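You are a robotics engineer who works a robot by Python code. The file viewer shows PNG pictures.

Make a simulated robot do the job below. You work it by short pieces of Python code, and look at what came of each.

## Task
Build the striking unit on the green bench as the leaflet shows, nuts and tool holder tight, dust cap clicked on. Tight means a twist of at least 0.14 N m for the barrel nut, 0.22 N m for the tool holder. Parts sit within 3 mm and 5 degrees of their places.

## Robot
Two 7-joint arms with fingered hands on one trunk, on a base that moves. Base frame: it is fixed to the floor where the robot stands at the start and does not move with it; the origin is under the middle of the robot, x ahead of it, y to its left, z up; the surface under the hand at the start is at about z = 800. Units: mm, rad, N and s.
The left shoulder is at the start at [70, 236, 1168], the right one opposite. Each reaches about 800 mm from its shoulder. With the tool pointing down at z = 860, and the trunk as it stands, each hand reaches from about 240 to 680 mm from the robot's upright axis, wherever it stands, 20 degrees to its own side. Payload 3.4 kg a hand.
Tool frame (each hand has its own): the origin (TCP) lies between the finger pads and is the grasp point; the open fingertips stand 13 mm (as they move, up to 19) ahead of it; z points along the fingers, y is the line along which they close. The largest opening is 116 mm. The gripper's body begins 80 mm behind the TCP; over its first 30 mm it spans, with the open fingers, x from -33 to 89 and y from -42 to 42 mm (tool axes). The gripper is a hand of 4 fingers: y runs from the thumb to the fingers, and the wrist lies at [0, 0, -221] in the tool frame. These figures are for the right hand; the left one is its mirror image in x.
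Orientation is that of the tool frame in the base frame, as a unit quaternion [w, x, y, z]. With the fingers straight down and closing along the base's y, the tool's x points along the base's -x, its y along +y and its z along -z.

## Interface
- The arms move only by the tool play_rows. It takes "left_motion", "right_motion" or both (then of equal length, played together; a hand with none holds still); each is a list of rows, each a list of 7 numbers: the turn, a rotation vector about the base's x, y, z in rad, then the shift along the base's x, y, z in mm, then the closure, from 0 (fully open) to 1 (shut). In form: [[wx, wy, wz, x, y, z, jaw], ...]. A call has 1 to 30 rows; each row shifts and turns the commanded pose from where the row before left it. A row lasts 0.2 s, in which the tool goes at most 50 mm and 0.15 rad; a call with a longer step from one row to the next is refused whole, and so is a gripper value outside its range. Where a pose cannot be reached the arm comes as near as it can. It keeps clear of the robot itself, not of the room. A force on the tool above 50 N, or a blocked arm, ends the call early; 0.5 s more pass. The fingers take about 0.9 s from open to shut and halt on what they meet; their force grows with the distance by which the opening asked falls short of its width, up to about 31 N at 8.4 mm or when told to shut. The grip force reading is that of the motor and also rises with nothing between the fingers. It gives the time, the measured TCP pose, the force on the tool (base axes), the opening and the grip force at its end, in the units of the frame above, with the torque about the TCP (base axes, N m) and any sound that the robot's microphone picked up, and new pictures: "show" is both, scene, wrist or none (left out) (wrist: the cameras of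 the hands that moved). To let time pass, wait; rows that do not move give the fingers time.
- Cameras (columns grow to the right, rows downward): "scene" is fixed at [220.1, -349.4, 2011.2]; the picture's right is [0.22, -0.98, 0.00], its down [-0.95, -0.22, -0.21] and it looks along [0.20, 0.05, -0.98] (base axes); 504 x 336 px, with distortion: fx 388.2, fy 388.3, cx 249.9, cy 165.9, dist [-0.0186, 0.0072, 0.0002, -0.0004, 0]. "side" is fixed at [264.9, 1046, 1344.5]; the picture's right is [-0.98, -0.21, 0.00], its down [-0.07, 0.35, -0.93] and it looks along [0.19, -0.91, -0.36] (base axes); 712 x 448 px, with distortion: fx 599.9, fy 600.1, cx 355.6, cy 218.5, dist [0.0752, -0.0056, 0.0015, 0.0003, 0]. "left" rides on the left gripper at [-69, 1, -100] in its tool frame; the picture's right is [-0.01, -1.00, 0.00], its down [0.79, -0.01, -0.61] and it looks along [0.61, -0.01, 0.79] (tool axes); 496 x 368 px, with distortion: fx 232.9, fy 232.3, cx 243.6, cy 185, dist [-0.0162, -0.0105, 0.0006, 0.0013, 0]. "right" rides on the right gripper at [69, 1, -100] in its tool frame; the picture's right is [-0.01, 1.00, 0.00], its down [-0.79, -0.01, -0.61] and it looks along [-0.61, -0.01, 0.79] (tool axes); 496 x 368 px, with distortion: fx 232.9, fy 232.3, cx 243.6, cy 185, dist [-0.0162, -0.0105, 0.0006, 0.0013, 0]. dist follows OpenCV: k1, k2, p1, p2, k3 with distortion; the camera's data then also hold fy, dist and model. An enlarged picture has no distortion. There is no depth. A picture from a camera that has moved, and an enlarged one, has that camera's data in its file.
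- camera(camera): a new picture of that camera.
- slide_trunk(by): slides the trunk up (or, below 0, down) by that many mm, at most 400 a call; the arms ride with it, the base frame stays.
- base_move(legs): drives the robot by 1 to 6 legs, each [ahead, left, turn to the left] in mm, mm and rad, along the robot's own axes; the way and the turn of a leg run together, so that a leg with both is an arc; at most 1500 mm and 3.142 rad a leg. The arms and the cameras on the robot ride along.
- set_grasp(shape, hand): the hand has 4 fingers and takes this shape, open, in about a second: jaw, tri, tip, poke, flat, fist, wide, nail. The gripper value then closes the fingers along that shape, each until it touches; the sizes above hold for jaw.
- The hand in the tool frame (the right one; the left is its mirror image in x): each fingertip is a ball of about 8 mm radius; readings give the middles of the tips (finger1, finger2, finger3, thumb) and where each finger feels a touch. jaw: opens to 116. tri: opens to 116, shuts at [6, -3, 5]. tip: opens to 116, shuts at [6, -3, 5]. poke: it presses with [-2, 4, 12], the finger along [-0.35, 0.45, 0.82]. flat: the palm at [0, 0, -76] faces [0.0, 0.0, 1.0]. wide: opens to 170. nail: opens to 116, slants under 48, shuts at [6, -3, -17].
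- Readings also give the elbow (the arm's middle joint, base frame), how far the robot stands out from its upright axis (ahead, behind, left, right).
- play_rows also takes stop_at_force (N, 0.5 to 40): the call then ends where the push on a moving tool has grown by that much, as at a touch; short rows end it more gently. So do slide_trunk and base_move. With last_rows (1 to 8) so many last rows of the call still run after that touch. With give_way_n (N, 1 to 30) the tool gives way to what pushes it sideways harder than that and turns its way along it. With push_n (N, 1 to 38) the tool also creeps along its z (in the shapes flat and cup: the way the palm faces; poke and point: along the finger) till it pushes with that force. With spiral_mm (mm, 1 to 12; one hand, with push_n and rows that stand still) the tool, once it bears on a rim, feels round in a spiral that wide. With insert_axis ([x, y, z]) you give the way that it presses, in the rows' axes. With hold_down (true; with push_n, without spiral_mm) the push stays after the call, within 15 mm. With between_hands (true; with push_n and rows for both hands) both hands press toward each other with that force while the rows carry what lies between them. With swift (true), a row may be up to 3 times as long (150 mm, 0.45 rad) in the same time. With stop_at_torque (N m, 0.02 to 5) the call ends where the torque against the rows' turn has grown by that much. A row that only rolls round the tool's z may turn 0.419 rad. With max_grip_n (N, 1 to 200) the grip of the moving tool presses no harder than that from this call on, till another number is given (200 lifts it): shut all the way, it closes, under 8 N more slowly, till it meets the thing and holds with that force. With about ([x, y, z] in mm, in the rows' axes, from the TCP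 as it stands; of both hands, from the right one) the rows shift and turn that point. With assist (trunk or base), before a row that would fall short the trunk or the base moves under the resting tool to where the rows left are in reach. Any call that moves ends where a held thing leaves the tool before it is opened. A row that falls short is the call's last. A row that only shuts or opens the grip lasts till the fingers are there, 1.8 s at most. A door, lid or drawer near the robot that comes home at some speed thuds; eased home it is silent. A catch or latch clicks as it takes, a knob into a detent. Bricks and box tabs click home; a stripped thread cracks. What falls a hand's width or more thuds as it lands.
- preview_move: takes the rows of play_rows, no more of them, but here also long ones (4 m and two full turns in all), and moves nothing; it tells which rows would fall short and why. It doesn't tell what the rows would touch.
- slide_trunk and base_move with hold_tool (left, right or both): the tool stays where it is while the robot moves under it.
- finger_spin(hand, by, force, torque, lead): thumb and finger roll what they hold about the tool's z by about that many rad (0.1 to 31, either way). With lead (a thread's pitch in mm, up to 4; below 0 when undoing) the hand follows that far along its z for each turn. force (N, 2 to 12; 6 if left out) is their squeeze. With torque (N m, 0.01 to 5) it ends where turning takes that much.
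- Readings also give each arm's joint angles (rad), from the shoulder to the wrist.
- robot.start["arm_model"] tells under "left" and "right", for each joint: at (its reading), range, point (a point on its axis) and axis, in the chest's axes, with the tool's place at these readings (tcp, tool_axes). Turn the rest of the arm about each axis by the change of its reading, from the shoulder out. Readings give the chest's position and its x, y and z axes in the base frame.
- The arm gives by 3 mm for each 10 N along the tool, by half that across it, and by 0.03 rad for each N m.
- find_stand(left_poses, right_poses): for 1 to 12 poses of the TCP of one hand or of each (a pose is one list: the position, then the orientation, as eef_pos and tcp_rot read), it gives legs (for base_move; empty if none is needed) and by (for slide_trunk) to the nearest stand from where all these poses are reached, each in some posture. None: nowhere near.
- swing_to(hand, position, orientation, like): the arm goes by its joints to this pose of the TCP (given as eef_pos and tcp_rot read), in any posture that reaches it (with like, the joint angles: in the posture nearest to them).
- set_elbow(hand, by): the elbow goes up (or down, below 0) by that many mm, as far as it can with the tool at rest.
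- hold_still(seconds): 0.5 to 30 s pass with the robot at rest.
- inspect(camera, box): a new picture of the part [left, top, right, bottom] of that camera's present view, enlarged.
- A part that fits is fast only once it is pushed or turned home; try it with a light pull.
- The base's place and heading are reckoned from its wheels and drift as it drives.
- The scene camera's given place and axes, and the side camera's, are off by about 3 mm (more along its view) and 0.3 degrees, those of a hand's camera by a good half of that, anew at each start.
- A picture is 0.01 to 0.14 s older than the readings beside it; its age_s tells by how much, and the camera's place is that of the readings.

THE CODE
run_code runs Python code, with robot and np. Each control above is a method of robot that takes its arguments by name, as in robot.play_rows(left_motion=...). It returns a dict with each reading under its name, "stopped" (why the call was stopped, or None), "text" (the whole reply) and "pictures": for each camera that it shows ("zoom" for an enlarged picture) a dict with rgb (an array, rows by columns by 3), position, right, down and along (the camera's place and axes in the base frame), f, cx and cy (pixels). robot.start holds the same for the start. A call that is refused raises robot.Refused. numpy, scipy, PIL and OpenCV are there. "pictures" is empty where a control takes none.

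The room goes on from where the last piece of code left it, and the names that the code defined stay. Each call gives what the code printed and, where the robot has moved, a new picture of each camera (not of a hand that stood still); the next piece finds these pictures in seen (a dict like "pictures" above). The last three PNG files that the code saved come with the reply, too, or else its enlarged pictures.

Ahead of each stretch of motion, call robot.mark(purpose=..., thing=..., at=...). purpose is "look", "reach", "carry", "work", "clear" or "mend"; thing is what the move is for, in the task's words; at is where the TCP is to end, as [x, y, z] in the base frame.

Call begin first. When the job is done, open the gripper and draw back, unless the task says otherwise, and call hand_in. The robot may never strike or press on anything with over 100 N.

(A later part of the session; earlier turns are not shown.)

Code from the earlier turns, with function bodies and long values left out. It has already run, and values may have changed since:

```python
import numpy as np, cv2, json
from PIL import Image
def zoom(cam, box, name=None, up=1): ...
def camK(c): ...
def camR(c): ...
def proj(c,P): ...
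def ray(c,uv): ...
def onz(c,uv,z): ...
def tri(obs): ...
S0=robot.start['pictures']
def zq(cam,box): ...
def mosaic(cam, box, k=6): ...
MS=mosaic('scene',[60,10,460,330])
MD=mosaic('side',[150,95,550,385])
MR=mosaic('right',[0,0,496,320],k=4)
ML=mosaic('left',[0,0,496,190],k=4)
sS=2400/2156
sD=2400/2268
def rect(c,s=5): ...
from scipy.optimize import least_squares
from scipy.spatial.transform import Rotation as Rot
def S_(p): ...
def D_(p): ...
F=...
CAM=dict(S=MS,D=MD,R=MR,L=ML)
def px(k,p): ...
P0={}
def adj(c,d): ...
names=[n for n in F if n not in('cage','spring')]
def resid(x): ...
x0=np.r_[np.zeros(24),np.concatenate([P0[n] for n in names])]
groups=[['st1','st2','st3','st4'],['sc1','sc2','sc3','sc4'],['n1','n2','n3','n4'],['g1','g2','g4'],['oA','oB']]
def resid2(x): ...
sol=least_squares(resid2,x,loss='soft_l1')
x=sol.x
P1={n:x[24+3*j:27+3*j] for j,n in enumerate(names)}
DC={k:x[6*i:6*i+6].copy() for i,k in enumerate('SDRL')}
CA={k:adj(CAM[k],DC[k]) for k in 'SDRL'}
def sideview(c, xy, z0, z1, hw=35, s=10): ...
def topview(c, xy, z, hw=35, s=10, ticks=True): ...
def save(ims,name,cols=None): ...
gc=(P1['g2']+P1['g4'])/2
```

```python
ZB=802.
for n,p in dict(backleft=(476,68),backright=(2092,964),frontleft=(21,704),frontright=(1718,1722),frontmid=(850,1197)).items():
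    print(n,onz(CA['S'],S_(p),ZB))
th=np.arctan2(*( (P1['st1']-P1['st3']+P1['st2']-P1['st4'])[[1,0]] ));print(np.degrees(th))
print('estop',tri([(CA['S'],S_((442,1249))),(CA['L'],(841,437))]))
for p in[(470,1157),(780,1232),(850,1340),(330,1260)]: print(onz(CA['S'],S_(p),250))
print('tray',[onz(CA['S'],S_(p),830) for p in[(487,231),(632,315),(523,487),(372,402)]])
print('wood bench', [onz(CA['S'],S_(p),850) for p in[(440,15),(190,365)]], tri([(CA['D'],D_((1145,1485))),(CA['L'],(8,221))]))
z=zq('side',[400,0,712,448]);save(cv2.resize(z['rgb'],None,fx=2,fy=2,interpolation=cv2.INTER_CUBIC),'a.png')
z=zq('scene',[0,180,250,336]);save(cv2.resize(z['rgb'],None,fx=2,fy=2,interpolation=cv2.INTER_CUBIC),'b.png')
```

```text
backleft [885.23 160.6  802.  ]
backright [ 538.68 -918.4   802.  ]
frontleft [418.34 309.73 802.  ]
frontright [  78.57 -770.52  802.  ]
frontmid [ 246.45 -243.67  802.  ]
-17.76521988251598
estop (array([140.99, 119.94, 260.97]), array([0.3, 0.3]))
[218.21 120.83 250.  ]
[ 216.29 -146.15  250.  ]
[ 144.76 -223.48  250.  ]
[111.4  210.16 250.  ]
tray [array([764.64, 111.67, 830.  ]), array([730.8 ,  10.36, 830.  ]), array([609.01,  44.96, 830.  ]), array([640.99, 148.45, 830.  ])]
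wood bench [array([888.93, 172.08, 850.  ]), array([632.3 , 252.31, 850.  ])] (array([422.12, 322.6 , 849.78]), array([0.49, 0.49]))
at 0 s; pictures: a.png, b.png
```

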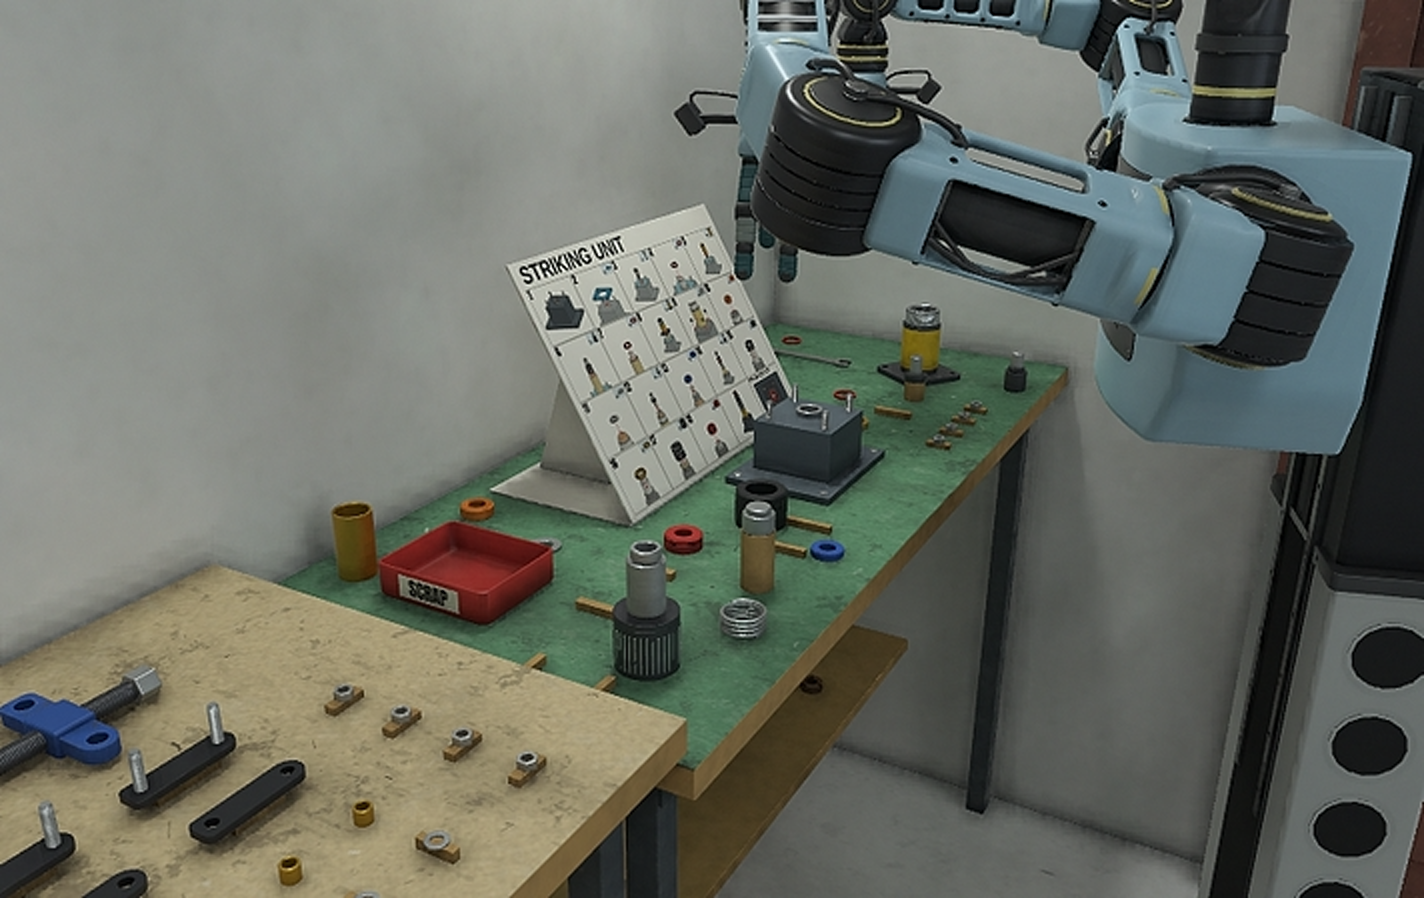

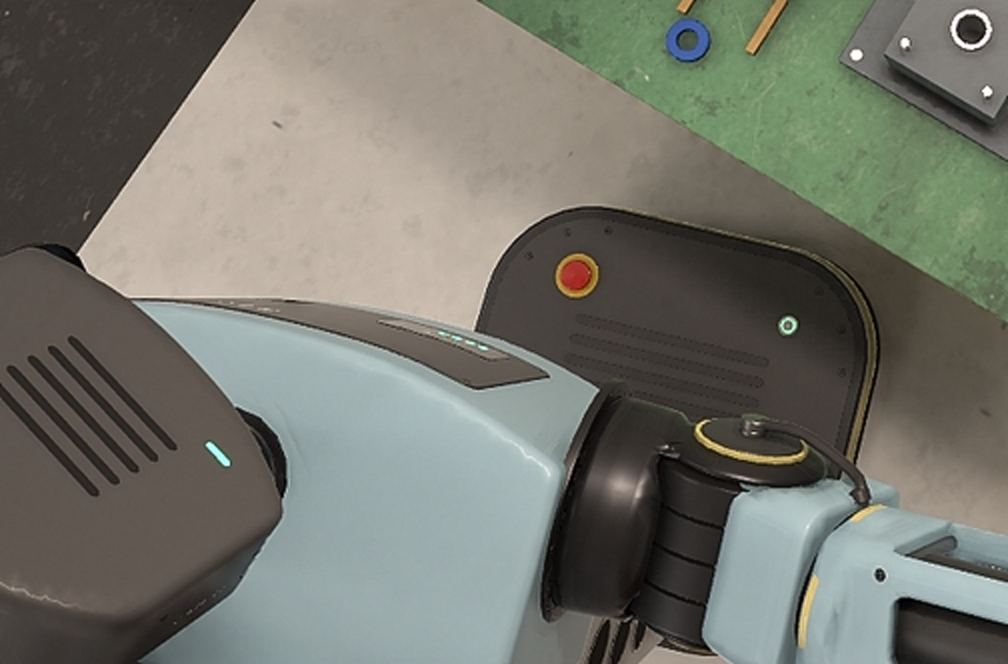

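```python
TH=np.radians(-17.77)
EU=np.array([np.cos(TH),np.sin(TH),0]);EV=np.array([-np.sin(TH),np.cos(TH),0]);EZ=np.array([0,0,1.])
def uv(P): P=np.array(P,float);return np.array([P[:2]@EU[:2],P[:2]@EV[:2]]+list(P[2:]))
def W(u,v,z): return u*EU+v*EV+z*EZ
SD=adj(S0['side'],DC['D'])
def onplane(c,p,n,d):
    v=ray(c,p)[0];o=np.array(c['position']);return o+v*(d-o@n)/(v@n)
print('trunk front',onplane(SD,(547.5,185),np.array([0,1,0]),0),'bottom',onplane(SD,(575,220),np.array([0,1,0]),130),onplane(SD,(670,226),np.array([0,1,0]),150))
print('leg',uv(onz(SD,(489,405),0)))
for z in(200,250,300,350,400,450,500,550,600): print(z,uv(onz(SD,(453.5,319.5),z)),uv(onz(SD,(360,435),z)))
for n in P1: print(n,uv(P1[n]))
AM=robot.start['arm_model']
def fk(h,q):
    m=AM[h];R=np.eye(3);t=np.zeros(3);pts=[];axs=[]
    for i in range(7):
        p=R@np.array(m['point'][i])+t;a=R@np.array(m['axis'][i]);a/=np.linalg.norm(a)
        pts.append(p);axs.append(a)
        Ri=Rot.from_rotvec(a*(q[i]-m['at'][i])).as_matrix()
        R=Ri@R;t=Ri@(t-p)+p
    return R@np.array(m['tcp'])+t,R@np.array(m['tool_axes']).T,np.array(pts),np.array(axs)
for h in('left','right'):
    q=np.array(AM[h]['at']);ds=[]
    for e in(0.035,0.2,0.4,0.6,1,1.5,2,2.5):
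        q[3]=e;p,R,pts,ax=fk(h,q);ds.append(np.linalg.norm(pts[5]-pts[1]))
    print(h,np.round(ds))
print(proj(CA['S'],S0['left']['position'])/sS,proj(CA['S'],S0['right']['position'])/sS)
```

```text
trunk front [ 145.75    0.   1028.89] bottom [ 115.11  130.   1015.23] [  -9.18  150.   1023.86]
leg [ 384.4  -656.75    0.  ]
200 [ 582.45 -807.6   200.  ] [584.06 -97.59 200.  ]
250 [ 554.24 -725.31  250.  ] [555.78 -46.29 250.  ]
300 [ 526.03 -643.02  300.  ] [527.5    5.02 300.  ]
350 [ 497.82 -560.74  350.  ] [499.21  56.33 350.  ]
400 [ 469.6  -478.45  400.  ] [470.93 107.64 400.  ]
450 [ 441.39 -396.16  450.  ] [442.65 158.94 450.  ]
500 [ 413.18 -313.87  500.  ] [414.37 210.25 500.  ]
550 [ 384.97 -231.58  550.  ] [386.08 261.56 550.  ]
600 [ 356.75 -149.29  600.  ] [357.8  312.87 600.  ]
tube [741.89 316.22 868.37]
cap [497.1  106.42 816.18]
sleeve [455.33  14.83 841.41]
piston [393.41 146.21 884.56]
blue [362.5   50.99 809.72]
collar [ 473.57 -143.38  878.43]
st1 [ 508.41 -108.37  891.55]
st2 [ 508.4  -178.01  891.49]
st3 [ 438.42 -108.34  891.45]
st4 [ 438.62 -178.05  891.4 ]
sc1 [527.18 -69.56 812.15]
sc2 [ 527.71 -216.93  812.12]
sc3 [419.56 -69.67 812.1 ]
sc4 [ 419.86 -217.15  812.12]
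oA [ 719.04 -620.27  805.97]
oB [ 540.03 -414.02  805.94]
barrel [ 485.19 -557.22  901.75]
bh1 [ 533.79 -548.23  810.27]
striker [ 344.47 -561.03  856.58]
n1 [ 363.99 -292.78  814.67]
n2 [ 363.93 -342.95  814.63]
n3 [ 364.21 -392.79  814.62]
n4 [ 364.33 -442.45  814.61]
g1 [ 703.41 -387.59  804.03]
g2 [ 749.28 -440.36  804.04]
g4 [ 650.57 -433.31  804.03]
anvil [ 453.48 -449.02  863.7 ]
holder [408.36 322.83 900.  ]
orange [729.24 150.23 813.  ]
washer [617.63 179.67 805.  ]
spring [367.28 224.82 820.63]
cage [ 486.36 -307.79  810.  ]
gasket [ 699.93 -436.84  804.04]
left [578. 580. 577. 568. 534. 462. 361. 238.]
right [578. 580. 577. 568. 534. 462. 361. 238.]
[[355.17 452.57]] [[1266.11 1108.08]]
at 0 s; pictures: none, as the robot has not moved
```

```python
for p in[(1380,612),(1365,650),(1300,760),(1430,625)]: print(uv(onz(CA['L'],p,0)))
for p in[(418,374),(600,431)]: print('wall foot',uv(onz(SD,p,0)))
R0=np.diag([-1.,1,-1])
def Rz(a): return Rot.from_rotvec([0,0,a]).as_matrix()
def quat(R): q=Rot.from_matrix(R).as_quat();return [q[3],q[0],q[1],q[2]]
def q2R(q): return Rot.from_quat([q[1],q[2],q[3],q[0]]).as_matrix()
st=(170,-125)
def rel(n,z,phi,dz=0):
    p=uv(P1[n]);return [p[0]-st[0]+1.6,p[1]-st[1]+3.3,z-dz]+quat(Rz(np.radians(phi))@R0)
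tests=[('right','gasket',800,41,130),('left','piston',875,90,130),('right','oA',795,45,0),('left','tube',855,90,0),('right','striker',845,90,0),('right','striker',845,90,130),('right','oB',795,90,0),('right','barrel',885,90,0),('right','n1',815,90,130),('right','n2',815,90,130),('right','n4',815,90,130),('left','orange',810,90,130),('left','blue',810,90,130),('left','spring',815,90,130),('left','holder',850,90,130),('left','collar',1100,90,130),('right','collar',890,90,130),('right','st1',890,45,130),('right','st3',890,135,130)]
for h,n,z,phi,dz in tests:
    r=robot.find_stand(**{h+'_poses':[rel(n,z,phi,dz)]})
    print(h,n,dz,r['text'][:200] if r else r)
```

```text
[  -4.25 -658.34    0.  ]
[ -68.89 -674.12    0.  ]
[-290.54 -691.2     0.  ]
[   0.26 -742.23    0.  ]
wall foot [ 667.83 -695.41    0.  ]
wall foot [  37.83 -716.09    0.  ]
right gasket 130 legs: [[75.0, 0.0, 0.0]]
by: -100.0
left piston 130 legs: []
by: 0.0
right oA 0 legs: [[150.0, 0.0, 0.0]]
by: 0.0
left tube 0 legs: [[75.0, 75.0, 0.0]]
by: 0.0
right striker 0 legs: []
by: 0.0
right striker 130 legs: []
by: 0.0
right oB 0 legs: []
by: 0.0
right barrel 0 legs: []
by: 0.0
right n1 130 legs: []
by: 0.0
right n2 130 legs: []
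by: 0.0
right n4 130 legs: []
by: 0.0
left orange 130 legs: [[75.0, 0.0, 0.0]]
by: -100.0
left blue 130 legs: []
by: 0.0
left spring 130 legs: []
by: 0.0
left holder 130 legs: []
by: 0.0
left collar 130 legs: []
by: 0.0
right collar 130 legs: []
by: 0.0
right st1 130 legs: []
by: 0.0
right st3 130 legs: []
by: 0.0
at 0 s; pictures: scene, side
```

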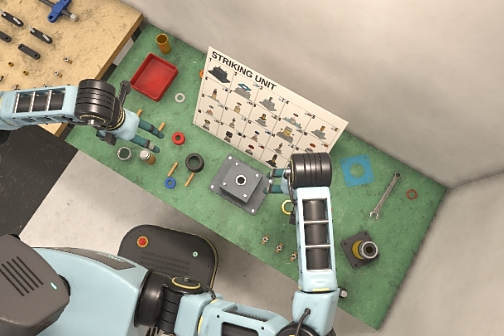

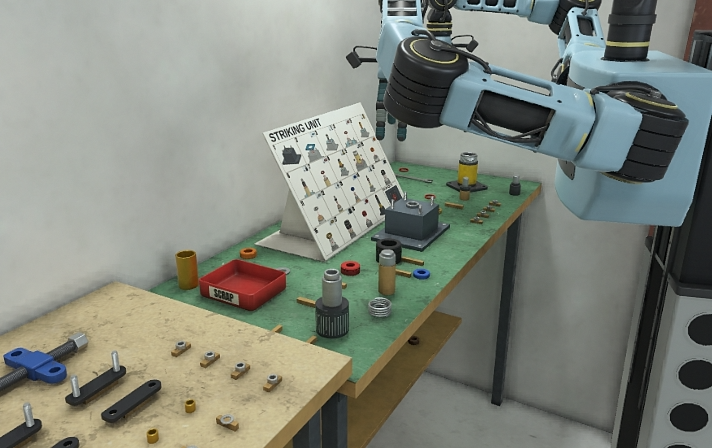

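```python
def rowto(p0,R0_,p1,R1,j):
    return list(Rot.from_matrix(R1@R0_.T).as_rotvec())+list(np.array(p1)-np.array(p0))+[j]
def pv(h,poses,start=None):
    s=start or robot.start
    p=np.array(s[h+'_eef_pos']);R=q2R(s[h+'_tcp_rot']);rows=[]
    for P,Rn in poses:
        rows.append(rowto(p,R,P,Rn,0.5));p=np.array(P);R=Rn
    return robot.preview_move(**{h+'_motion':[[float(a) for a in r] for r in rows]})['text']
for st in[(170,-125),(190,-135),(210,-135)]:
  for h,n,z,phi,dz in [('right','gasket',795,41,0),('right','gasket',795,41,100),('right','oA',795,45,0),('right','oA',795,45,-80),('left','tube',855,90,0),('left','tube',855,90,-80),('left','orange',805,90,0),('left','orange',805,90,100)]:
    r=rel(n,z,phi,dz);R=q2R(r[3:])
    print(st,n,dz,pv(h,[(np.array(r[:3])+[0,0,100],R),(r[:3],R)]))
```

```text
(170, -125) gasket 0 right hand would fall short: row 2 (row 2: joint 1, 2 at its end (1 is at the shoulder); short by 36.0 mm and 0.0 rad; another posture of the arm reaches the last pose; with assist the robot looks for a place from which the rows are in reach)
right fingertips at the last pose, as now bent (base frame): [[473.0, -270.0, 790.0], [501.0, -245.0, 790.0], [588.0, -345.0, 790.0], [559.0, -370.0, 790.0]]
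(170, -125) gasket 100 right hand would fall short: row 1, 2 (row 1: joint 1, 2 at its end (1 is at the shoulder); short by 27.0 mm and 0.052 rad; another posture of the arm reaches the last pose; with assist the robot looks for a place from which the rows are in reach)
right fingertips at the last pose, as now bent (base frame): [[473.0, -270.0, 690.0], [501.0, -245.0, 690.0], [588.0, -345.0, 690.0], [559.0, -370.0, 690.0]]
(170, -125) oA 0 right hand would fall short: row 2 (row 2: joint 1, 2 at its end (1 is at the shoulder); short by 91.0 mm and 0.0 rad; another posture of the arm reaches the last pose; with assist the robot looks for a place from which the rows are in reach)
right fingertips at the last pose, as now bent (base frame): [[489.0, -458.0, 790.0], [516.0, -431.0, 790.0], [610.0, -524.0, 790.0], [583.0, -551.0, 790.0]]
(170, -125) oA -80 right hand would fall short: row 2 (row 2: joint 1, 2 at its end (1 is at the shoulder); short by 10.0 mm and 0.0 rad; another posture of the arm reaches the last pose; with assist the robot looks for a place from which the rows are in reach)
right fingertips at the last pose, as now bent (base frame): [[489.0, -458.0, 870.0], [516.0, -431.0, 870.0], [610.0, -524.0, 870.0], [583.0, -551.0, 870.0]]
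(170, -125) tube 0 every row is in reach
left fingertips at the last pose, as now bent (base frame): [[506.0, 465.0, 851.0], [506.0, 427.0, 851.0], [638.0, 427.0, 851.0], [638.0, 465.0, 851.0]]
(170, -125) tube -80 every row is in reach
left fingertips at the last pose, as now bent (base frame): [[506.0, 465.0, 931.0], [506.0, 427.0, 931.0], [638.0, 427.0, 931.0], [638.0, 465.0, 931.0]]
(170, -125) orange 0 every row is in reach
left fingertips at the last pose, as now bent (base frame): [[493.0, 299.0, 801.0], [493.0, 261.0, 801.0], [625.0, 261.0, 801.0], [625.0, 299.0, 801.0]]
(170, -125) orange 100 every row is in reach
left fingertips at the last pose, as now bent (base frame): [[493.0, 299.0, 701.0], [493.0, 261.0, 701.0], [625.0, 261.0, 701.0], [625.0, 299.0, 701.0]]
(190, -135) gasket 0 right hand would fall short: row 2 (row 2: joint 1, 2 at its end (1 is at the shoulder); short by 18.0 mm and 0.0 rad; another posture of the arm reaches the last pose; with assist the robot looks for a place from which the rows are in reach)
right fingertips at the last pose, as now bent (base frame): [[453.0, -260.0, 790.0], [481.0, -235.0, 790.0], [568.0, -335.0, 790.0], [539.0, -360.0, 790.0]]
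(190, -135) gasket 100 right hand would fall short: row 1, 2 (row 1: joint 1, 2 at its end (1 is at the shoulder); short by 14.0 mm and 0.017 rad; another posture of the arm reaches the last pose; with assist the robot looks for a place from which the rows are in reach)
right fingertips at the last pose, as now bent (base frame): [[453.0, -260.0, 690.0], [481.0, -235.0, 690.0], [568.0, -335.0, 690.0], [539.0, -360.0, 690.0]]
(190, -135) oA 0 right hand would fall short: row 2 (row 2: joint 1, 2 at its end (1 is at the shoulder); short by 49.0 mm and 0.0 rad; another posture of the arm reaches the last pose; with assist the robot looks for a place from which the rows are in reach)
right fingertips at the last pose, as now bent (base frame): [[469.0, -448.0, 790.0], [496.0, -421.0, 790.0], [590.0, -514.0, 790.0], [563.0, -541.0, 790.0]]
(190, -135) oA -80 every row is in reach
right fingertips at the last pose, as now bent (base frame): [[469.0, -448.0, 870.0], [496.0, -421.0, 870.0], [590.0, -514.0, 870.0], [563.0, -541.0, 870.0]]
(190, -135) tube 0 every row is in reach
left fingertips at the last pose, as now bent (base frame): [[486.0, 475.0, 851.0], [486.0, 437.0, 851.0], [618.0, 437.0, 851.0], [618.0, 475.0, 851.0]]
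(190, -135) tube -80 every row is in reach
left fingertips at the last pose, as now bent (base frame): [[486.0, 475.0, 931.0], [486.0, 437.0, 931.0], [618.0, 437.0, 931.0], [618.0, 475.0, 931.0]]
(190, -135) orange 0 every row is in reach
left fingertips at the last pose, as now bent (base frame): [[473.0, 309.0, 801.0], [473.0, 271.0, 801.0], [605.0, 271.0, 801.0], [605.0, 309.0, 801.0]]
(190, -135) orange 100 every row is in reach
left fingertips at the last pose, as now bent (base frame): [[473.0, 309.0, 701.0], [473.0, 271.0, 701.0], [605.0, 271.0, 701.0], [605.0, 309.0, 701.0]]
(210, -135) gasket 0 every row is in reach
right fingertips at the last pose, as now bent (base frame): [[433.0, -260.0, 790.0], [461.0, -235.0, 790.0], [548.0, -335.0, 790.0], [519.0, -360.0, 790.0]]
(210, -135) gasket 100 right hand would fall short: row 2 (row 2: joint 1, 2 at its end (1 is at the shoulder); short by 100.0 mm and 0.0 rad; another posture of the arm reaches the last pose; with assist the robot looks for a place from which the rows are in reach)
right fingertips at the last pose, as now bent (base frame): [[433.0, -260.0, 690.0], [461.0, -235.0, 690.0], [548.0, -335.0, 690.0], [519.0, -360.0, 690.0]]
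(210, -135) oA 0 right hand would fall short: row 2 (row 2: joint 1, 2 at its end (1 is at the shoulder); short by 25.0 mm and 0.0 rad; another posture of the arm reaches the last pose; with assist the robot looks for a place from which the rows are in reach)
right fingertips at the last pose, as now bent (base frame): [[449.0, -448.0, 790.0], [476.0, -421.0, 790.0], [570.0, -514.0, 790.0], [543.0, -541.0, 790.0]]
(210, -135) oA -80 every row is in reach
right fingertips at the last pose, as now bent (base frame): [[449.0, -448.0, 870.0], [476.0, -421.0, 870.0], [570.0, -514.0, 870.0], [543.0, -541.0, 870.0]]
(210, -135) tube 0 every row is in reach
left fingertips at the last pose, as now bent (base frame): [[466.0, 475.0, 851.0], [466.0, 437.0, 851.0], [598.0, 437.0, 851.0], [598.0, 475.0, 851.0]]
(210, -135) tube -80 every row is in reach
left fingertips at the last pose, as now bent (base frame): [[466.0, 475.0, 931.0], [466.0, 437.0, 931.0], [598.0, 437.0, 931.0], [598.0, 475.0, 931.0]]
(210, -135) orange 0 every row is in reach
left fingertips at the last pose, as now bent (base frame): [[453.0, 309.0, 801.0], [453.0, 271.0, 801.0], [585.0, 271.0, 801.0], [585.0, 309.0, 801.0]]
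(210, -135) orange 100 every row is in reach
left fingertips at the last pose, as now bent (base frame): [[453.0, 309.0, 701.0], [453.0, 271.0, 701.0], [585.0, 271.0, 701.0], [585.0, 309.0, 701.0]]
at 0 s; pictures: scene, side
```

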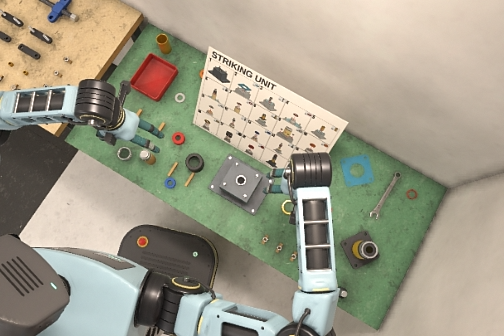

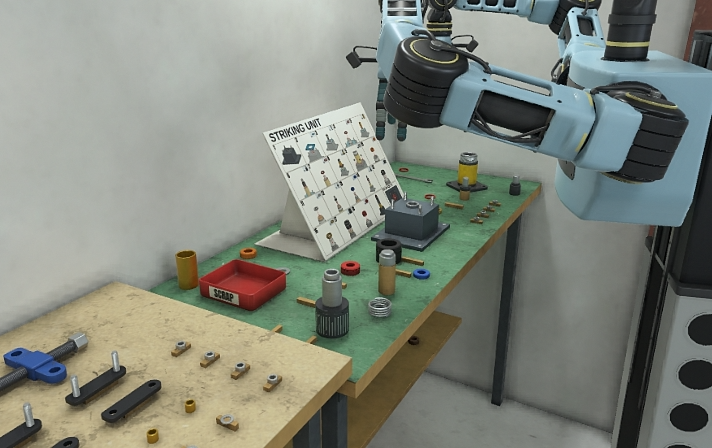

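```python
LOG=[]
cur=dict(robot.start)
def upd(r):
    cur.update({k:v for k,v in r.items() if k!='pictures'});LOG.append({k:v for k,v in r.items() if k!='pictures'});return r
robot.mark(purpose='reach',thing='piston',at=[419,19,875])
r=upd(robot.set_grasp(shape='tri',hand='left'));print(r['text'])
robot.mark(purpose='reach',thing='gasket',at=[480,-312,1130])
r=upd(robot.set_grasp(shape='nail',hand='right'));print(r['text'])
```

```text
clock: 0.9
left_eef_pos: [411.3, -14.5, 1118.2]
left_tcp_rot: [-0.001, -0.001, 1.0, 0.001]
left_wrist_force: [0.4, -0.2, 0.0]
left_wrist_torque: [-0.01, 0.03, -0.02]
left_width: 115.8
left_grasp_force: 0.1
left_shape: tri
left_fingertips: [[-18.9, 65.7, 5.1], [19.1, 66.4, 4.9], [18.7, -66.4, 4.5], [-18.4, -66.1, 5.0]]
left_joint angles: [1.791, 0.202, -1.281, 1.543, -1.354, 1.904, -0.162]
left_elbow: [335.1, 265.5, 1235.5]
right_eef_pos: [375.2, -425.8, 1110.8]
right_tcp_rot: [-0.001, 0.0, 1.0, 0.0]
right_wrist_force: [-0.1, 0.0, -0.2]
right_wrist_torque: [0.02, 0.0, 0.01]
right_width: 115.9
right_grasp_force: 0.1
right_shape: jaw
right_fingertips: [[19.1, 65.6, 5.1], [-19.3, 65.7, 5.0], [-18.6, -65.5, 5.8], [18.3, -65.9, 5.2]]
right_joint angles: [0.182, 2.032, 0.038, 1.855, -1.068, 1.655, 1.843]
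right_elbow: [77.5, -481.4, 1295.1]
trunk travel left (down, up): [-675.0, 265.0]
robot x, y, heading: [1.6, 3.3, 0.001]
stands out: [507.0, 263.0, 327.0, 553.0]
chest position: [2.4, -1.4, 1169.5]
chest axes: [[1.0, 0.0, -0.0023], [0.0, 1.0, 0.0015], [0.0023, -0.0015, 1.0]]
clock: 1.8
left_eef_pos: [411.3, -14.5, 1118.2]
left_tcp_rot: [-0.001, -0.001, 1.0, 0.001]
left_wrist_force: [0.3, -1.0, -0.1]
left_wrist_torque: [0.01, -0.03, 0.01]
left_width: 115.8
left_grasp_force: 0.1
left_shape: tri
left_fingertips: [[-18.9, 65.7, 5.1], [19.1, 66.4, 4.9], [18.7, -66.4, 4.5], [-18.4, -66.1, 5.0]]
left_joint angles: [1.791, 0.202, -1.281, 1.543, -1.354, 1.904, -0.162]
left_elbow: [335.1, 265.5, 1235.5]
right_eef_pos: [375.3, -425.8, 1110.8]
right_tcp_rot: [-0.001, 0.0, 1.0, 0.0]
right_wrist_force: [0.8, -0.7, 0.5]
right_wrist_torque: [-0.02, 0.0, 0.0]
right_width: 115.9
right_grasp_force: 0.1
right_shape: nail
right_fingertips: [[19.1, 65.6, 5.1], [-19.3, 65.7, 5.0], [-18.6, -65.5, 5.8], [18.3, -65.9, 5.2]]
right_joint angles: [0.183, 2.032, 0.038, 1.855, -1.068, 1.655, 1.843]
right_elbow: [77.5, -481.4, 1295.1]
trunk travel left (down, up): [-675.0, 265.0]
robot x, y, heading: [1.6, 3.3, 0.001]
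stands out: [507.0, 263.0, 327.0, 553.0]
chest position: [2.5, -1.5, 1169.5]
chest axes: [[1.0, 0.0, -0.0023], [0.0, 1.0, 0.0015], [0.0023, -0.0015, 1.0]]
at 2 s; pictures: scene, side
```

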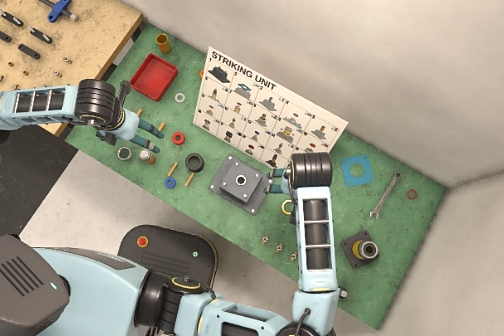

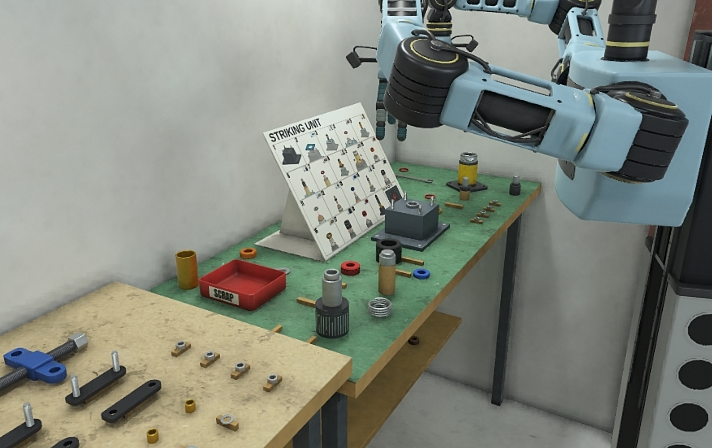

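```python
from scipy.spatial.transform import Slerp
CMD={h:dict(p=np.array(robot.start[h+'_eef_pos'],float),R=q2R(robot.start[h+'_tcp_rot']),j=0.0) for h in('left','right')}
def pose(h,r=None):
    r=r or cur;return np.array(r[h+'_eef_pos'],float),q2R(r[h+'_tcp_rot'])
def RY(psi_deg): return Rz(np.radians(psi_deg))@R0
def yawof(R): return np.degrees(np.arctan2(-R[1,0],-R[0,0]))
def tiltof(R): return np.degrees(R[:2,2])
def jw(w): return float(np.clip(1-w/116.,0,1))
def path(h,wps,R=None,j=None,v=42,w=0.14,rnd=35,rs=(0,1),js=(0,0.8),n=None,start=None):
    # smooth rows through waypoints; turn over fraction rs, jaw over fraction js of the way
    c=start or CMD[h];p0,Ra,j0=c['p'],c['R'],c['j']
    R=Ra if R is None else R; j=j0 if j is None else j
    pts=[p0]+[np.array(q,float) for q in wps]
    dense=[pts[0]]
    for i in range(1,len(pts)-1):
        a,b,d=pts[i-1],pts[i],pts[i+1]
        la,ld=np.linalg.norm(a-b),np.linalg.norm(d-b)
        ra=min(rnd,la*(0.5 if i>1 else 0.8));rd=min(rnd,ld*(0.5 if i<len(pts)-2 else 0.8))
        A=b+(a-b)/max(la,1e-9)*ra;Dd=b+(d-b)/max(ld,1e-9)*rd
        for t in np.linspace(0,1,12): dense.append((1-t)**2*A+2*t*(1-t)*b+t*t*Dd)
    dense.append(pts[-1]);dense=np.array(dense)
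    s=np.r_[0,np.cumsum(np.linalg.norm(np.diff(dense,axis=0),axis=1)+1e-9)];L=s[-1]
    rv=Rot.from_matrix(R@Ra.T).as_rotvec();ang=np.linalg.norm(rv)
    def build(N):
        k=np.arange(N)+0.5;e=np.minimum(1,np.minimum(k,N-k)/1.6+0.12);f=np.r_[0,np.cumsum(e)]/e.sum()
        P=np.stack([np.interp(f*L,s,dense[:,i]) for i in range(3)],1)
        g=np.clip((f-rs[0])/(rs[1]-rs[0]),0,1);jj=j0+(j-j0)*np.clip((f-js[0])/(js[1]-js[0]),0,1)
        return [[float(a) for a in list(rv*(g[i+1]-g[i]))+list(P[i+1]-P[i])+[jj[i+1]]] for i in range(N)]
    if n: return build(n)
    for N in range(1,200):
        rows=build(N);A=np.array(rows)
        if np.linalg.norm(A[:,3:6],axis=1).max()<=v and np.linalg.norm(A[:,:3],axis=1).max()<=w: return rows
def endof(c,rows):
    p,R=c['p'].copy(),c['R'].copy()
    for r in rows: p=p+np.array(r[3:6]);R=Rot.from_rotvec(r[:3]).as_matrix()@R
    return dict(p=p,R=R,j=rows[-1][6])
def brief(r,hs):
    if r.get('stopped'): print('STOPPED',r['stopped'])
    keys=set(k for k in robot.start)
    extra=[l for l in r['text'].split('\n') if l.split(':')[0] not in keys]
    if extra: print('\n'.join(extra))
    for h in hs:
        p,R=pose(h,r)
        print(h,'t',r['clock'],'p',p,'uv',uv(p),'d_cmd',p-CMD[h]['p'],'yaw %.2f'%yawof(R),'tilt',tiltof(R),'F',r[h+'_wrist_force'],'T',r[h+'_wrist_torque'],'w',r[h+'_width'],'g',r[h+'_grasp_force'])
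        print('   tips',r[h+'_fingertips'],'q',r[h+'_joint angles'],'elb',uv(r[h+'_elbow']))
def play(left=None,right=None,quiet=False,**kw):
    m={h:list(rows) for h,rows in(('left',left),('right',right)) if rows}
    N=max(len(v) for v in m.values())
    for h in m: m[h]+= [[0,0,0,0,0,0,m[h][-1][6]]]*(N-len(m[h]))
    for a in range(0,N,30):
        r=upd(robot.play_rows(**{h+'_motion':m[h][a:a+30] for h in m},**kw))
        for h in m: CMD[h]=endof(CMD[h],m[h][a:a+30])
        if r['stopped']: break
    if not quiet: brief(r,list(m))
    return r
def prev(left=None,right=None):
    m={h+'_motion':rows[:30] for h,rows in(('left',left),('right',right)) if rows}
    t=robot.preview_move(**m)['text'];print('preview:',[l for l in t.split('\n') if 'fingertips' not in l]);return 'fall short' not in t
robot.mark(purpose='reach',thing='piston',at=[424,21,875])
rows=path('left',[[424,21,1020],[424,21,935]],R=RY(0),j=jw(56))
print(len(rows))
if prev(left=rows): r=play(left=rows)
```

```text
6
preview: ['every row is in reach']
left joints allow a turn about the tool's z of: [2.793, -3.142]
left t 4.5 p [422.   24.1 934.1] uv [394.51 151.74 934.1 ] d_cmd [-2.   3.1 -0.9] yaw 0.11 tilt [-0.11  0.11] F [0.1, 0.0, -0.9] T [-0.02, -0.04, 0.02] w 55.4 g 0.0
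   tips [[-19.2, 36.1, 4.2], [18.7, 36.1, 4.9], [19.4, -36.1, 5.1], [-18.6, -36.0, 5.1]] q [1.593, 0.403, -1.627, 1.78, -1.56, 1.52, -0.195] elb [ 221.55  402.42 1172.7 ]
at 4 s; pictures: scene, left, side
```

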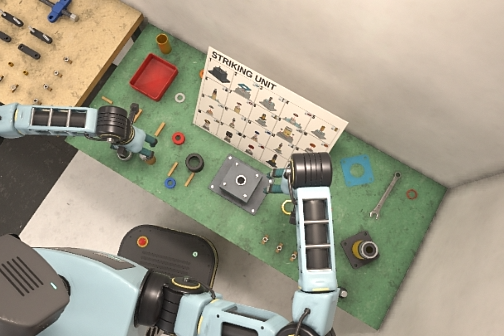

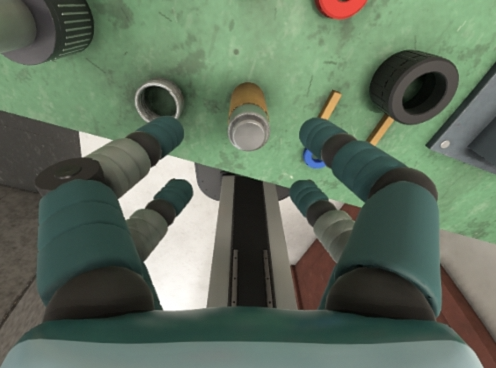

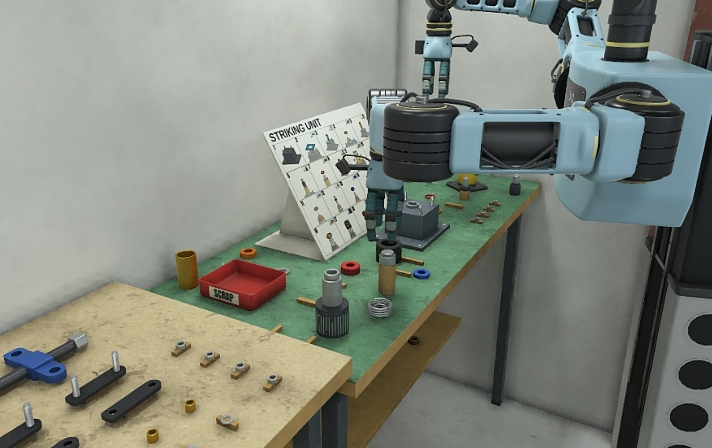

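```python
print(r['text'])
z=zq('side',[325,140,445,300]);z2=zq('side',[400,0,500,110])
save([cv2.resize(z['rgb'][:,180:530],None,fx=2.2,fy=2.2,interpolation=cv2.INTER_CUBIC),cv2.resize(z2['rgb'][:,150:560],None,fx=2.2,fy=2.2,interpolation=cv2.INTER_CUBIC)],'a.png')
def look(cam,P,mm=45,k=None):
    # enlarged picture centred on the point P
    c=robot.camera(camera=cam)['pictures'][cam]
    H,Wd=c['rgb'].shape[:2];u,v=proj(c,P)[0];d=(np.array(P)-c['position'])@np.array(c['along'])
    k=k or min(6,H/(2*mm*c['f']/d))
    tw,th=Wd/k,H/k
    x0=min(max(u-tw/2,0),Wd-tw);y0=min(max(v-th/2,0),H-th)
    z=zq(cam,[x0,y0,x0+tw,y0+th]);z['cam']=cam
    if cam in('left','right'): z['tcp']=pose(cam)
    return z
zl=look('left',[419,19,875],30)
print({k:v for k,v in zl.items() if k!='rgb'})
save([cv2.resize(zl['rgb'],None,fx=1.5,fy=1.5),topview(zl,P1['piston'][:2],884.6,25,11)],'b.png')
```

```text
clock: 4.5
left_eef_pos: [422.0, 24.1, 934.1]
left_tcp_rot: [-0.001, -0.001, 1.0, 0.001]
left_wrist_force: [0.1, 0.0, -0.9]
left_wrist_torque: [-0.02, -0.04, 0.02]
left_width: 55.4
left_grasp_force: 0.0
left_shape: tri
left_fingertips: [[-19.2, 36.1, 4.2], [18.7, 36.1, 4.9], [19.4, -36.1, 5.1], [-18.6, -36.0, 5.1]]
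left_joint angles: [1.593, 0.403, -1.627, 1.78, -1.56, 1.52, -0.195]
left_elbow: [333.8, 315.6, 1172.7]
right_eef_pos: [375.3, -425.7, 1110.8]
right_tcp_rot: [-0.001, 0.0, 1.0, 0.0]
right_wrist_force: [0.4, -0.1, 0.8]
right_wrist_torque: [-0.01, 0.03, 0.0]
right_width: 115.9
right_grasp_force: 0.1
right_shape: nail
right_fingertips: [[19.1, 65.6, 5.1], [-19.3, 65.7, 5.0], [-18.6, -65.5, 5.8], [18.3, -65.9, 5.2]]
right_joint angles: [0.182, 2.032, 0.038, 1.854, -1.068, 1.656, 1.841]
right_elbow: [76.1, -482.5, 1293.3]
left joints allow a turn about the tool's z of: [2.793, -3.142]
trunk travel left (down, up): [-675.0, 265.0]
robot x, y, heading: [1.6, 3.3, 0.001]
stands out: [518.0, 263.0, 372.0, 553.0]
chest position: [2.3, -2.2, 1168.5]
chest axes: [[1.0, 0.0, -0.0023], [0.0, 1.0, 0.0013], [0.0023, -0.0013, 1.0]]
{'position': array([ 491.7,   24.7, 1035.7]), 'right': array([ 0.01, -1.  , -0.  ]), 'down': array([-0.79, -0.01,  0.61]), 'along': array([-0.61, -0.  , -0.79]), 'f': 1037.9, 'cx': 215.1, 'cy': 426.7, 'age_s': 0.032, 'cam': 'left', 'tcp': (array([422. ,  24.1, 934.1]), array([[-1., -0., -0.],
       [-0.,  1.,  0.],
       [ 0.,  0., -1.]]))}
at 4 s; pictures: a.png, b.png
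```

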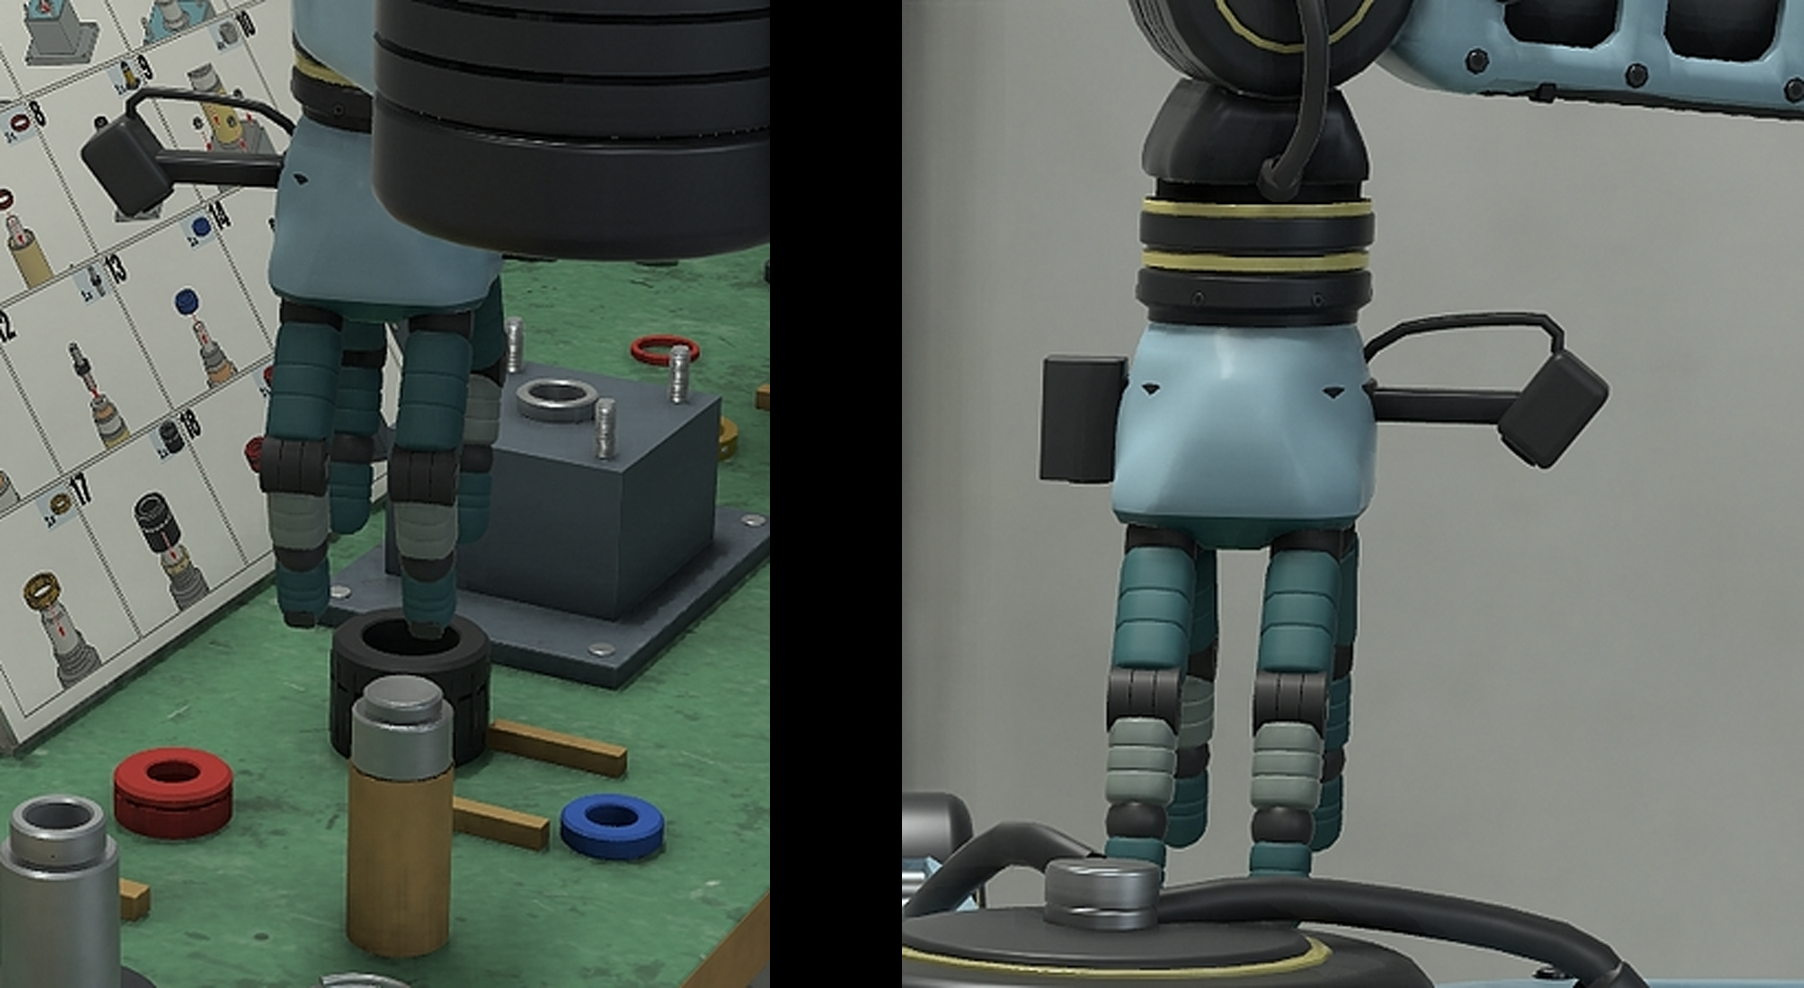

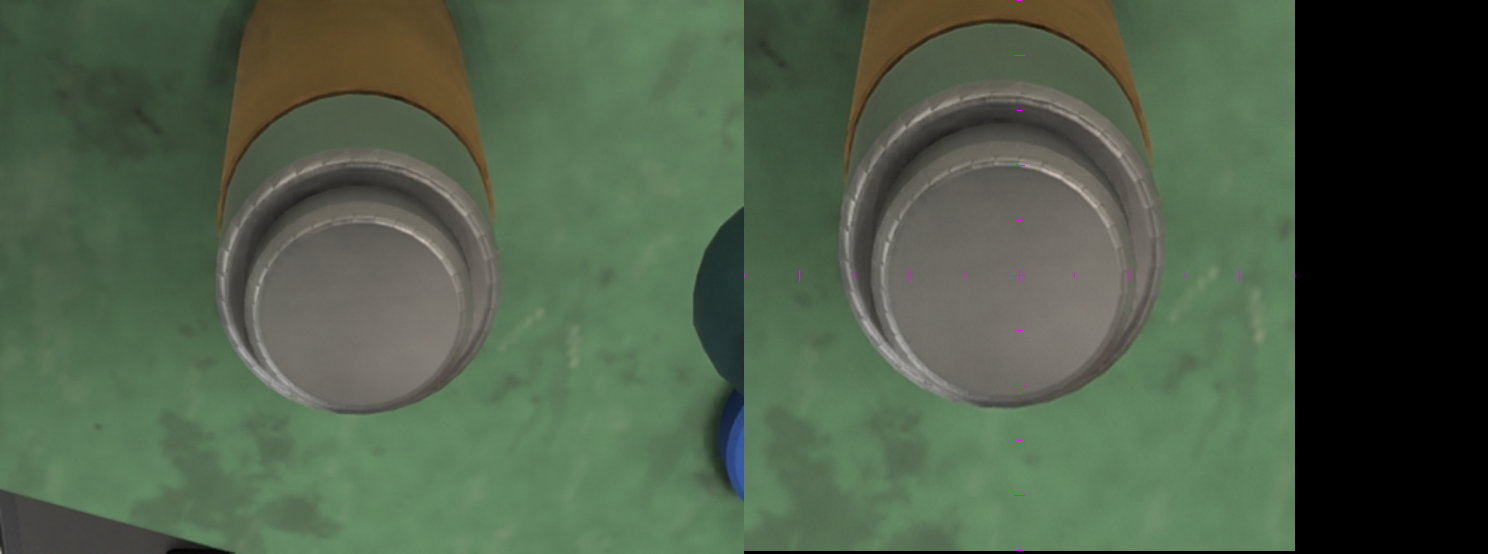

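```python
np.set_printoptions(precision=4)
print(zl['right'],zl['down'],zl['along'],zl['position'])
for i in range(3):
    c=robot.camera(camera='left');print(c['pictures']['left']['position'],c['pictures']['left']['along'],c.get('left_eef_pos'))
np.set_printoptions(precision=2)
ML2=mosaic('left',[0,0,496,368],k=3);ML2['tcp']=pose('left')
def sync(h,rot=False):
    p,R=pose(h);CMD[h]['p']=p
    if rot: CMD[h]['R']=R
sync('left')
rows=path('left',[[418.3,20.3,915],[418.3,20.3,875.5]],j=jw(36),v=25)
r=play(left=rows)
zl2=look('left',[419,20,875],34)
save([cv2.resize(zl2['rgb'],None,fx=1.5,fy=1.5),topview(zl2,pose('left')[0][:2],884.6,35,8)],'b.png')
```

```text
[ 0.0082 -1.     -0.0016] [-0.7934 -0.0075  0.6087] [-0.6087 -0.0038 -0.7934] [ 491.7   24.7 1035.7]
[ 491.7   24.7 1035.7] [-0.6087 -0.0038 -0.7934] None
[ 491.7   24.7 1035.7] [-0.6087 -0.0038 -0.7934] None
[ 491.7   24.7 1035.7] [-0.6087 -0.0038 -0.7934] None
left joints allow a turn about the tool's z of: [2.793, -3.142]
left t 5.9 p [419.4  19.6 876.7] uv [393.41 146.66 876.7 ] d_cmd [ 1.1 -0.7  1.2] yaw 0.11 tilt [-0.11  0.11] F [0.1, 0.3, 0.7] T [0.02, -0.01, 0.0] w 36.0 g 0.0
   tips [[-19.0, 24.6, 5.3], [19.2, 25.4, 5.0], [18.9, -24.8, 3.6], [-19.4, -25.2, 3.5]] q [1.503, 0.375, -1.703, 1.751, -1.663, 1.429, -0.185] elb [ 223.45  396.51 1144.3 ]
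at 6 s; pictures: scene, left, side, b.png
```

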